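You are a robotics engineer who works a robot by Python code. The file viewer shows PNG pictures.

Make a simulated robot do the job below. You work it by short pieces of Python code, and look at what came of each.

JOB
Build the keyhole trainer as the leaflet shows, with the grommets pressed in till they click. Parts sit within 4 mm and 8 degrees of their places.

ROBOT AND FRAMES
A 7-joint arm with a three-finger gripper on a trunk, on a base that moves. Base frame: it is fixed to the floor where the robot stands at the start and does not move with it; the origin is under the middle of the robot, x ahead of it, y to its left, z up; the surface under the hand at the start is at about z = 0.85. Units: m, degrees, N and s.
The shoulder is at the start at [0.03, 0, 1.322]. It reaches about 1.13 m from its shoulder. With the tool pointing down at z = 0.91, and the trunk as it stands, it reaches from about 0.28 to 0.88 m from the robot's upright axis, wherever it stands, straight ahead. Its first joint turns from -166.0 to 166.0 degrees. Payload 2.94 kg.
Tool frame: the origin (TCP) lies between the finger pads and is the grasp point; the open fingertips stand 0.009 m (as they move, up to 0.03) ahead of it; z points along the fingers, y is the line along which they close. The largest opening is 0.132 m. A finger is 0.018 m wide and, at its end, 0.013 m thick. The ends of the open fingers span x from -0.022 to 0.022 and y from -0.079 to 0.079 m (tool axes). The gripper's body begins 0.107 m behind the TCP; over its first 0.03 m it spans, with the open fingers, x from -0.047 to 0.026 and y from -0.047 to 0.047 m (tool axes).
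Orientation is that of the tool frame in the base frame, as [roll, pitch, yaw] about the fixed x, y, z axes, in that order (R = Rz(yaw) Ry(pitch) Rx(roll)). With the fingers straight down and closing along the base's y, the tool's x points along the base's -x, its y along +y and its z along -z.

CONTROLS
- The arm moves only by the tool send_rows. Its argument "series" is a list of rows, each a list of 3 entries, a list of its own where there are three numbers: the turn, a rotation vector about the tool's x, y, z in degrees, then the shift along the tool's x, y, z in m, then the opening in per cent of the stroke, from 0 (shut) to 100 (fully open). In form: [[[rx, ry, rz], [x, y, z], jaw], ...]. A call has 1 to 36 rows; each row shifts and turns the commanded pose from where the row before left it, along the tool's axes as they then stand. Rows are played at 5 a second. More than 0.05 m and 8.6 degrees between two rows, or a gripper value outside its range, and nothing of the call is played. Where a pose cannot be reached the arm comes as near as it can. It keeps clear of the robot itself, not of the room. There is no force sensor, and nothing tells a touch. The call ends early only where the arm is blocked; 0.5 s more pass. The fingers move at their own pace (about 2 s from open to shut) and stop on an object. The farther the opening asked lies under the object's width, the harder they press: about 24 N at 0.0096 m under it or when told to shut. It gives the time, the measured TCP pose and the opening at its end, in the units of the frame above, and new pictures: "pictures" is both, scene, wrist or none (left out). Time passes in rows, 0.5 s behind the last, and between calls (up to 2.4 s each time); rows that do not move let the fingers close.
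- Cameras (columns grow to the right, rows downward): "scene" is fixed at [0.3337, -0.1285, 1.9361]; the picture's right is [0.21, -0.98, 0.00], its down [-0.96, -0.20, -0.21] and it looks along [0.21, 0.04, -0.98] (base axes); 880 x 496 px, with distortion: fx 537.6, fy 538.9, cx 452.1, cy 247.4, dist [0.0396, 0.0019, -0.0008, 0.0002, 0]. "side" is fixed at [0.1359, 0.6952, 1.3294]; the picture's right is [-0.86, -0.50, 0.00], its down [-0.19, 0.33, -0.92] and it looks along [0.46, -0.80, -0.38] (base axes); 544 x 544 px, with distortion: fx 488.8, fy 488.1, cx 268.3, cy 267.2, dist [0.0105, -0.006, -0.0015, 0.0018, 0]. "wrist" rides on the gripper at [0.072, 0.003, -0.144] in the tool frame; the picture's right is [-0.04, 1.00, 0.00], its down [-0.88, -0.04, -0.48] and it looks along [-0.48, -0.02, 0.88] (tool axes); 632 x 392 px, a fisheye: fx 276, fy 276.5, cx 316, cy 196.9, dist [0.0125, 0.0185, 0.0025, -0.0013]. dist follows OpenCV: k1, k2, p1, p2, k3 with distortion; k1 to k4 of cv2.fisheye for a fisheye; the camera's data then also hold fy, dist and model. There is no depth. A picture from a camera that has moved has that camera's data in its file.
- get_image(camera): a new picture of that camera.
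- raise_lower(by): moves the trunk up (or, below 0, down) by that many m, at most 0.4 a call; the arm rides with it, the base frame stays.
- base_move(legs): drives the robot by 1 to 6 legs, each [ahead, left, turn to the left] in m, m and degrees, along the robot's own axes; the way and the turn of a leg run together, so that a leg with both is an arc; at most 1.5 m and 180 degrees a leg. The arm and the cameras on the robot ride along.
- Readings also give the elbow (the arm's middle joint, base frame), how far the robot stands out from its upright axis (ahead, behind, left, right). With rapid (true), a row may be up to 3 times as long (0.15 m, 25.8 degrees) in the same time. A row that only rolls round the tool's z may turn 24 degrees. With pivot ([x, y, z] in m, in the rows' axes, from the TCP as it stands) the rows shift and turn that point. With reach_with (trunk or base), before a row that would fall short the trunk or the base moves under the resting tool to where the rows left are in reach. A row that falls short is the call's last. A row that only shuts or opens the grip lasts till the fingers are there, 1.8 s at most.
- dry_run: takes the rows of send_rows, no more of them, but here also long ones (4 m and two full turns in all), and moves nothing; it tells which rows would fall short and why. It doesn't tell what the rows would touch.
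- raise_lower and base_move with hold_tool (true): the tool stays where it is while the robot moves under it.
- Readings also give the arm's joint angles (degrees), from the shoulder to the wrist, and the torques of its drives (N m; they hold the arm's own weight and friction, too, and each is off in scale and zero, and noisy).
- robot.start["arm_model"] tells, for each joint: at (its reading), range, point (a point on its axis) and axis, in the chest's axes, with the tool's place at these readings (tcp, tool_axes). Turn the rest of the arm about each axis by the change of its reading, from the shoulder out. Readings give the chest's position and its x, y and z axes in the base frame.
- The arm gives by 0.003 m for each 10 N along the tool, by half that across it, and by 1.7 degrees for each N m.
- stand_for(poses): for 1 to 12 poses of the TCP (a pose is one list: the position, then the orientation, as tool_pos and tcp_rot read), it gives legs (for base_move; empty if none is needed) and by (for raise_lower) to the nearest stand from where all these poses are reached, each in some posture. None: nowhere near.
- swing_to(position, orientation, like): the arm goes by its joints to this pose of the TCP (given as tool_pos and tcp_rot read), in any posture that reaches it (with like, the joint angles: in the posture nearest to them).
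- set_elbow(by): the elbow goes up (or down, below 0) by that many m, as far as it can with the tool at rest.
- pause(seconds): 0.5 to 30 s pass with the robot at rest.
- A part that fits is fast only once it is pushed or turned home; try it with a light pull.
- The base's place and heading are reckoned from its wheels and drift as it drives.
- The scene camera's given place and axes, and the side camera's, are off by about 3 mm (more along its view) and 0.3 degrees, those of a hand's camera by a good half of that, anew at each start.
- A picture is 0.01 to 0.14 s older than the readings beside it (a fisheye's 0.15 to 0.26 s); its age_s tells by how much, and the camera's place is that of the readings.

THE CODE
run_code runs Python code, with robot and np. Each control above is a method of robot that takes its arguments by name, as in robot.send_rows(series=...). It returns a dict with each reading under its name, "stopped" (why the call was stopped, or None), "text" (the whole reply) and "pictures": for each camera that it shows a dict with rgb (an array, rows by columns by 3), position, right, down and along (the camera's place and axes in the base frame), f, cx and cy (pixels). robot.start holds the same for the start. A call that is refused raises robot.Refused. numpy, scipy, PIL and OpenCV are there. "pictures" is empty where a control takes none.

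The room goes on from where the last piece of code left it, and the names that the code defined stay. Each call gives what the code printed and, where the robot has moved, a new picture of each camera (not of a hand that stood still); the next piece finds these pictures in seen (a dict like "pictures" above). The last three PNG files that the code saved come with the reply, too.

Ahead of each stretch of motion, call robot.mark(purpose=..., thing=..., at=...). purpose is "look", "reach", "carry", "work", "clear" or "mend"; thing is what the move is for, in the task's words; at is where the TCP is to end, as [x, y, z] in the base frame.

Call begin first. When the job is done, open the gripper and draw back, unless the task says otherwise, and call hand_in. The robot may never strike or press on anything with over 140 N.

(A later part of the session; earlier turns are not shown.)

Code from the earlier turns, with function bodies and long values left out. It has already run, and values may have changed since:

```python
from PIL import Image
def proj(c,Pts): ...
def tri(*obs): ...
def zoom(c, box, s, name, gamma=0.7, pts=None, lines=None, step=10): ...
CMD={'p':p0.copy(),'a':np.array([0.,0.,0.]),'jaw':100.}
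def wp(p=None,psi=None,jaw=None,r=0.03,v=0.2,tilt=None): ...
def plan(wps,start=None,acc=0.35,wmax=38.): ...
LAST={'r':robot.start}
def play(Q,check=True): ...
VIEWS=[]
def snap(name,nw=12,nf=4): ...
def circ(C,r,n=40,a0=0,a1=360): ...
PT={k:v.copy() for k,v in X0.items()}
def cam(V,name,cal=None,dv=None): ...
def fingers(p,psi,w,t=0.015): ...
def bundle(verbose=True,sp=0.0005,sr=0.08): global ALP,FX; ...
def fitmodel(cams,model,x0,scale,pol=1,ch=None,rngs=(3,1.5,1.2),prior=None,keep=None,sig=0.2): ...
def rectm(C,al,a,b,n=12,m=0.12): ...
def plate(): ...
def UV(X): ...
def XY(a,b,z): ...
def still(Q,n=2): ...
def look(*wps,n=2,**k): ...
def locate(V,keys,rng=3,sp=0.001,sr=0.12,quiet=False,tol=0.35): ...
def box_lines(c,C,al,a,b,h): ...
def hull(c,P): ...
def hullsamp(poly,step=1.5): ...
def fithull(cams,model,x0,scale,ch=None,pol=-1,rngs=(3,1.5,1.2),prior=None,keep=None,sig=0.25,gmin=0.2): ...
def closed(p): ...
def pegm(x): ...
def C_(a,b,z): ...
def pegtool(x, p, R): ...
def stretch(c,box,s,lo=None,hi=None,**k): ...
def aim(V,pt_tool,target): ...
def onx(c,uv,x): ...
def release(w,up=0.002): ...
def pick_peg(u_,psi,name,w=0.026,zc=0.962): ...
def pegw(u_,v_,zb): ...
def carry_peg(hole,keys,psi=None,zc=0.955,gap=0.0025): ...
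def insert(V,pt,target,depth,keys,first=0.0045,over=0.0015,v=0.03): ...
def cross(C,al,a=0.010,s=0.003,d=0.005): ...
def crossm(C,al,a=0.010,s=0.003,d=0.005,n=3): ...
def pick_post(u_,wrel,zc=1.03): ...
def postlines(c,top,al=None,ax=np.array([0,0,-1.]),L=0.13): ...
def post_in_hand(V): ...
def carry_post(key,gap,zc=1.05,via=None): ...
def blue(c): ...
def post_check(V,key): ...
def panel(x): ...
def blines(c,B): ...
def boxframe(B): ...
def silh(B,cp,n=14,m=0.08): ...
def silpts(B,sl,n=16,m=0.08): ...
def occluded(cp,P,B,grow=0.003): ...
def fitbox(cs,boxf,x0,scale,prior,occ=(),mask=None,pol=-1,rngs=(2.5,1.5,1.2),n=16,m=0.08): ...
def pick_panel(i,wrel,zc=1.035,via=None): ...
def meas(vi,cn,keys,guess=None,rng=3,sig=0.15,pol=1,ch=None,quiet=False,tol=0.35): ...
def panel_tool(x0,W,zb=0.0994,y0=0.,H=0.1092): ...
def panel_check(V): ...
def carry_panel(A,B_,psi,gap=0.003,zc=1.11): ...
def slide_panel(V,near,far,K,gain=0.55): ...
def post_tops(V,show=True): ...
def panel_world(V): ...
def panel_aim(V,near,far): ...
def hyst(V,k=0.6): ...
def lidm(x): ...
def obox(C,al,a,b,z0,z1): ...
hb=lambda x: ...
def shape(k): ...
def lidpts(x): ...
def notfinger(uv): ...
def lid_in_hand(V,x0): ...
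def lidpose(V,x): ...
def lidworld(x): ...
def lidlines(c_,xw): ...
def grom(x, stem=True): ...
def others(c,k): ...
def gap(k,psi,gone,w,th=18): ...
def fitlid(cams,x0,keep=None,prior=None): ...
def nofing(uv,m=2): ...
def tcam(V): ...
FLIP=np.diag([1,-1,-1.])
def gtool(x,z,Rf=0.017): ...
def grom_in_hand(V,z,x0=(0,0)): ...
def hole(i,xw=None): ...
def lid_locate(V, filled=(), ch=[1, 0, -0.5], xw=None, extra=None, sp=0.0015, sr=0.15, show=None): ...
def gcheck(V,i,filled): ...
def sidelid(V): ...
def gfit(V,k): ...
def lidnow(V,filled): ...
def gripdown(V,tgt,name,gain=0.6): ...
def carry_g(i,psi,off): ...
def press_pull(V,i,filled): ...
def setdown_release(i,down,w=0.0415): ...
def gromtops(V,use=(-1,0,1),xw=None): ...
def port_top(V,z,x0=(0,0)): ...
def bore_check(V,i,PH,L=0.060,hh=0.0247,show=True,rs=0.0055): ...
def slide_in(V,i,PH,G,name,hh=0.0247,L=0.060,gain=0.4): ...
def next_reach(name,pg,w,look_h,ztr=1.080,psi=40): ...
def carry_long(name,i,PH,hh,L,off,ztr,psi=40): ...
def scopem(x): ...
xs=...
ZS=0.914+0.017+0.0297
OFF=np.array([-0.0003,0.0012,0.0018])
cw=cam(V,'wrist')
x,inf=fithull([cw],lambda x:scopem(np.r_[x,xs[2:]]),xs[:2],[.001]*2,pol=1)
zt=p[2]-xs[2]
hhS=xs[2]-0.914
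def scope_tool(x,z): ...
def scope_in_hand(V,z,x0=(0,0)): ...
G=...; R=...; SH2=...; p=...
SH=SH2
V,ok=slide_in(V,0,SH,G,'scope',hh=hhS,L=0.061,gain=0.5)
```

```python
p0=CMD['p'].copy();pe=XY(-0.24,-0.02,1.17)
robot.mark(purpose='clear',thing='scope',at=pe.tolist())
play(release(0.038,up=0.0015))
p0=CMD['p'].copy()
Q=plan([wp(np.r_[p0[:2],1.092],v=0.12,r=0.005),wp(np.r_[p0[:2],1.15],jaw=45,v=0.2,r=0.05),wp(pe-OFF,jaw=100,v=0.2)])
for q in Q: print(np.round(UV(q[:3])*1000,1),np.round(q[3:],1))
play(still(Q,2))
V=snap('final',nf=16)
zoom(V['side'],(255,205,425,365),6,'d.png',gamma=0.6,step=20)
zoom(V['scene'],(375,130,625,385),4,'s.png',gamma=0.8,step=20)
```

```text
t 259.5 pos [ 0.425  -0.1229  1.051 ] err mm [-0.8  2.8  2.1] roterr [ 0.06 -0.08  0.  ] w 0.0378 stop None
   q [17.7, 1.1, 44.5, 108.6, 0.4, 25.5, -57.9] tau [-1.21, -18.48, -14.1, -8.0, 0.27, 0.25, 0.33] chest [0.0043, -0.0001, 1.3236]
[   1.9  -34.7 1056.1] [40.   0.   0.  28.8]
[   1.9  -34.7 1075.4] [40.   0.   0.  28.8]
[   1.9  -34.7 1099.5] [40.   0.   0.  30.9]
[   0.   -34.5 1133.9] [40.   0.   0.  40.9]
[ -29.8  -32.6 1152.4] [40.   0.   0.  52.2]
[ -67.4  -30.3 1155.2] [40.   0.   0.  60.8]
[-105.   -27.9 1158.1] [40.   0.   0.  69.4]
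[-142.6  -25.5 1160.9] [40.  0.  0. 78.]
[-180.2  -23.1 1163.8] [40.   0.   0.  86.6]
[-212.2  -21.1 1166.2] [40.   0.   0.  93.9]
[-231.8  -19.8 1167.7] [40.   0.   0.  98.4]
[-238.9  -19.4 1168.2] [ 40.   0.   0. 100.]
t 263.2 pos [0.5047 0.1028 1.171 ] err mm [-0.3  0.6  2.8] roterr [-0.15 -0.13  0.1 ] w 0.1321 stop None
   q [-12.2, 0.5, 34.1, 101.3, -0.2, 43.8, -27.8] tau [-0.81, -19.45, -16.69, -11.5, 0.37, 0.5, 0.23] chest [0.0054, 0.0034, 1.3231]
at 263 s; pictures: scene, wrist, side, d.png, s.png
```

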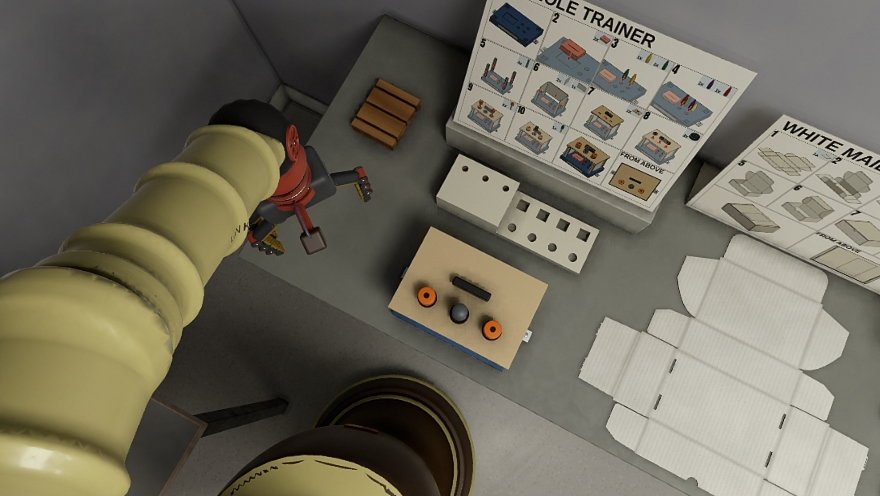

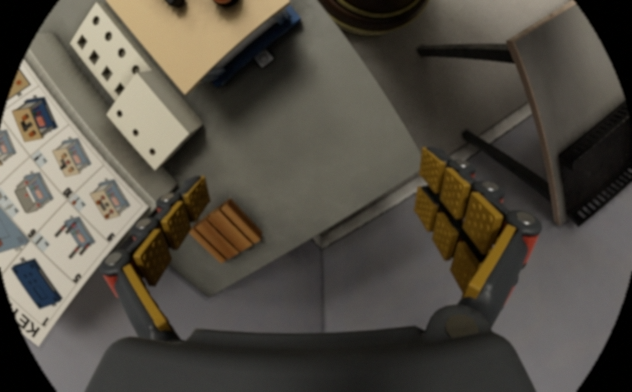

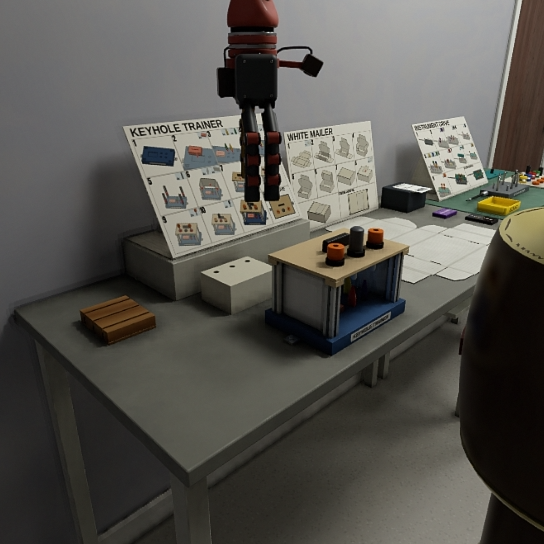

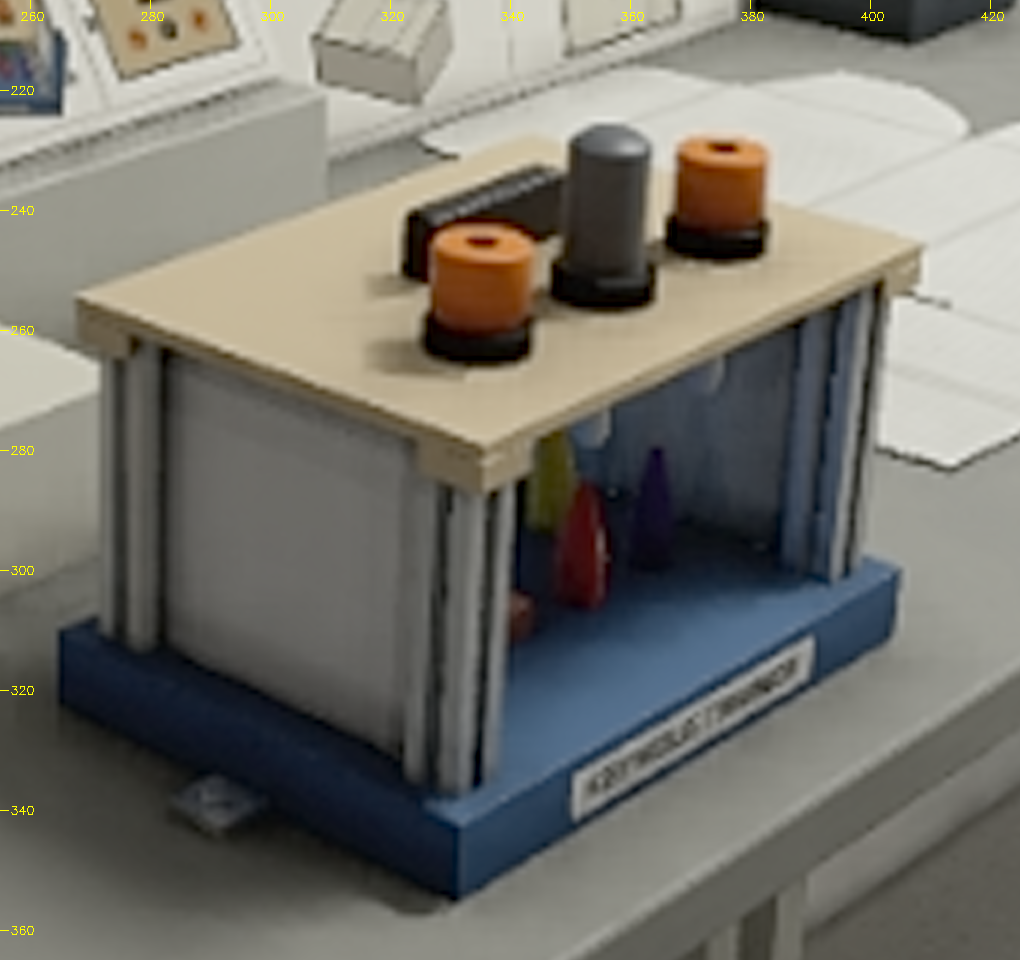

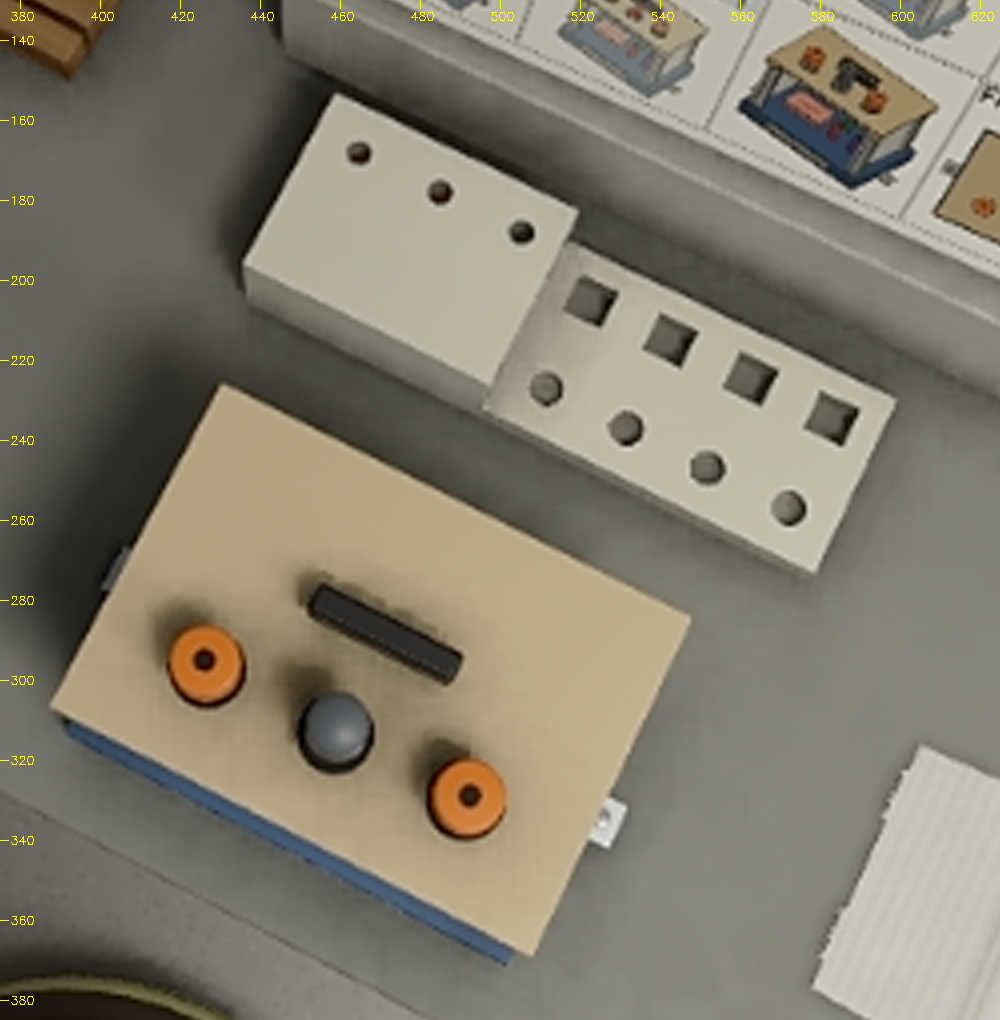

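```python
xl=lidnow(V,(-1,0,1));sidelid(V)
cs,cc=cam(V,'side'),cam(V,'scene')
for nm,i,us,uc,h in[('left port',-1,(335.3,245.1),(425.9,295.0),0.0247),('right port',1,(375.4,229.6),(492.3,328.9),0.0247)]:
    X,res=tri((cs,us),(cc,uc));print(nm,'top minus its place (mm)',np.round((X-(hole(i)+[0,0,0.010+h]))*1000,1),res)
S0=hole(0)+[0,0,0.010]
def scm(x):
    M=scopem(np.r_[0,0,xs[2:]]);M[:,2]-=0.914;return M+x
v_lim=[proj(cs,S0)[0][1]-12,1e9]
x,inf=fithull([cs],lambda x:scm(S0+[0,0,x[0]]),[0.],[.001],pol=1,keep=lambda uv,j:uv[:,1]<229.5)
print('scope height over its seat (mm)',np.round(x*1000,2),inf['rms'],inf['n'])
L=[closed(hull(cs,scm(S0))[0])]+[closed(hull(cs,np.vstack([circ(hole(i)+[0,0,0.010],0.015),circ(hole(i)+[0,0,0.0347],0.015)]))[0]) for i in(-1,1)]
zoom(cs,(315,215,395,275),12,'d.png',gamma=0.6,lines=L)
Image.fromarray(np.vstack([VIEWS[0]['scene']['rgb'],V['scene']['rgb']])).save('s.png')
```

```text
lid [  0.82  -0.47 995.49] [   0.1    -0.12 -105.38] 0.31 174
side: lid z 995.70 [ 0.1  -0.19] holes z [np.float64(995.44), np.float64(995.64), np.float64(995.84)] 0.37 90
left port top minus its place (mm) [ 0.6  0.2 -0.1] [array([0.1 , 0.02]), array([-0.01, -0.11])]
right port top minus its place (mm) [ 0.8  0.2 -0.3] [array([0.08, 0.01]), array([-0.01, -0.09])]
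scope height over its seat (mm) [0.99] 0.4006537755830388 18
at 263 s; pictures: d.png, s.png
```

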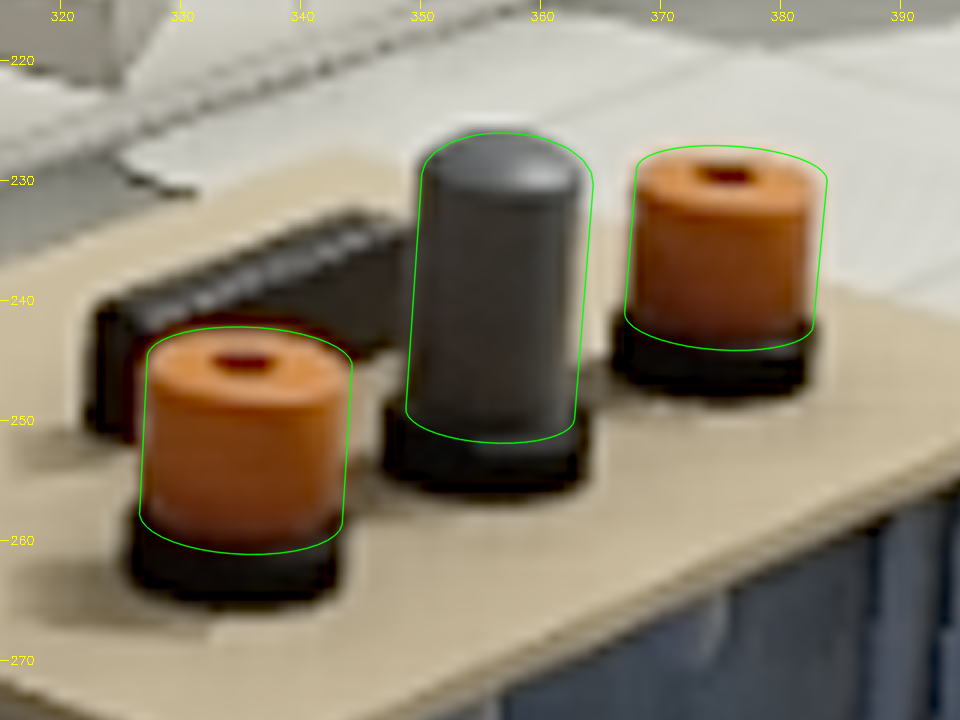

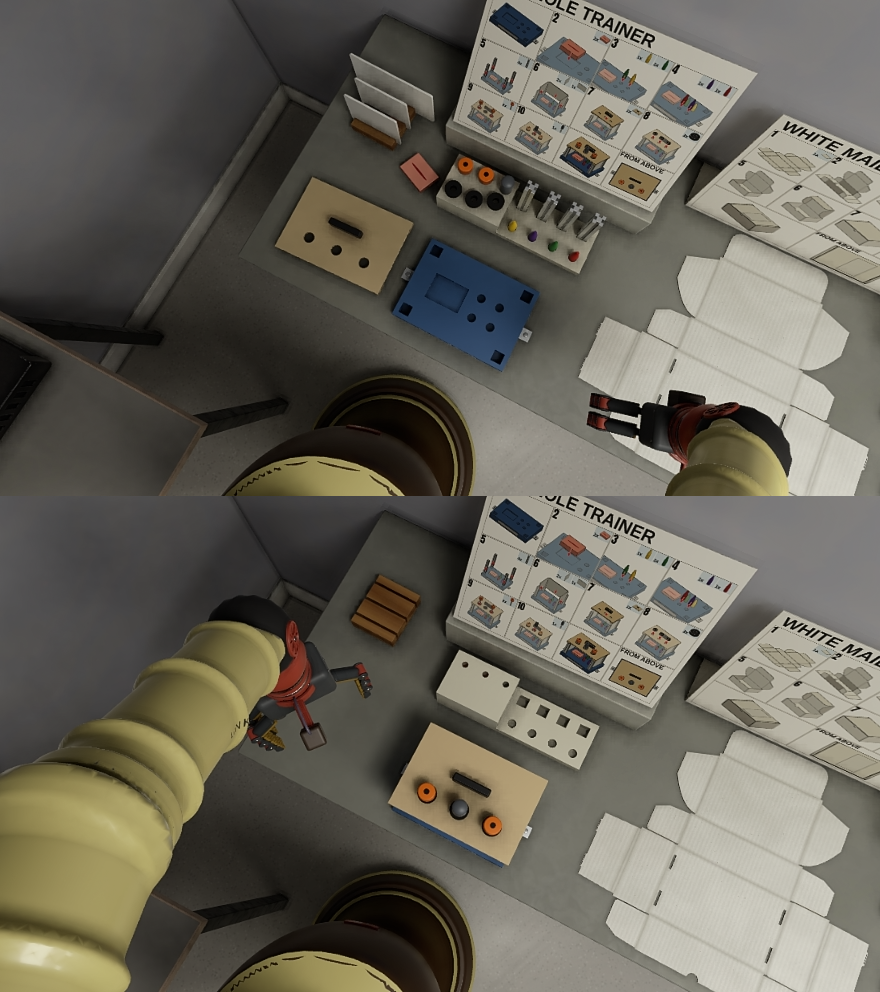

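Request:
hand_in()

```text
Handed in.
```

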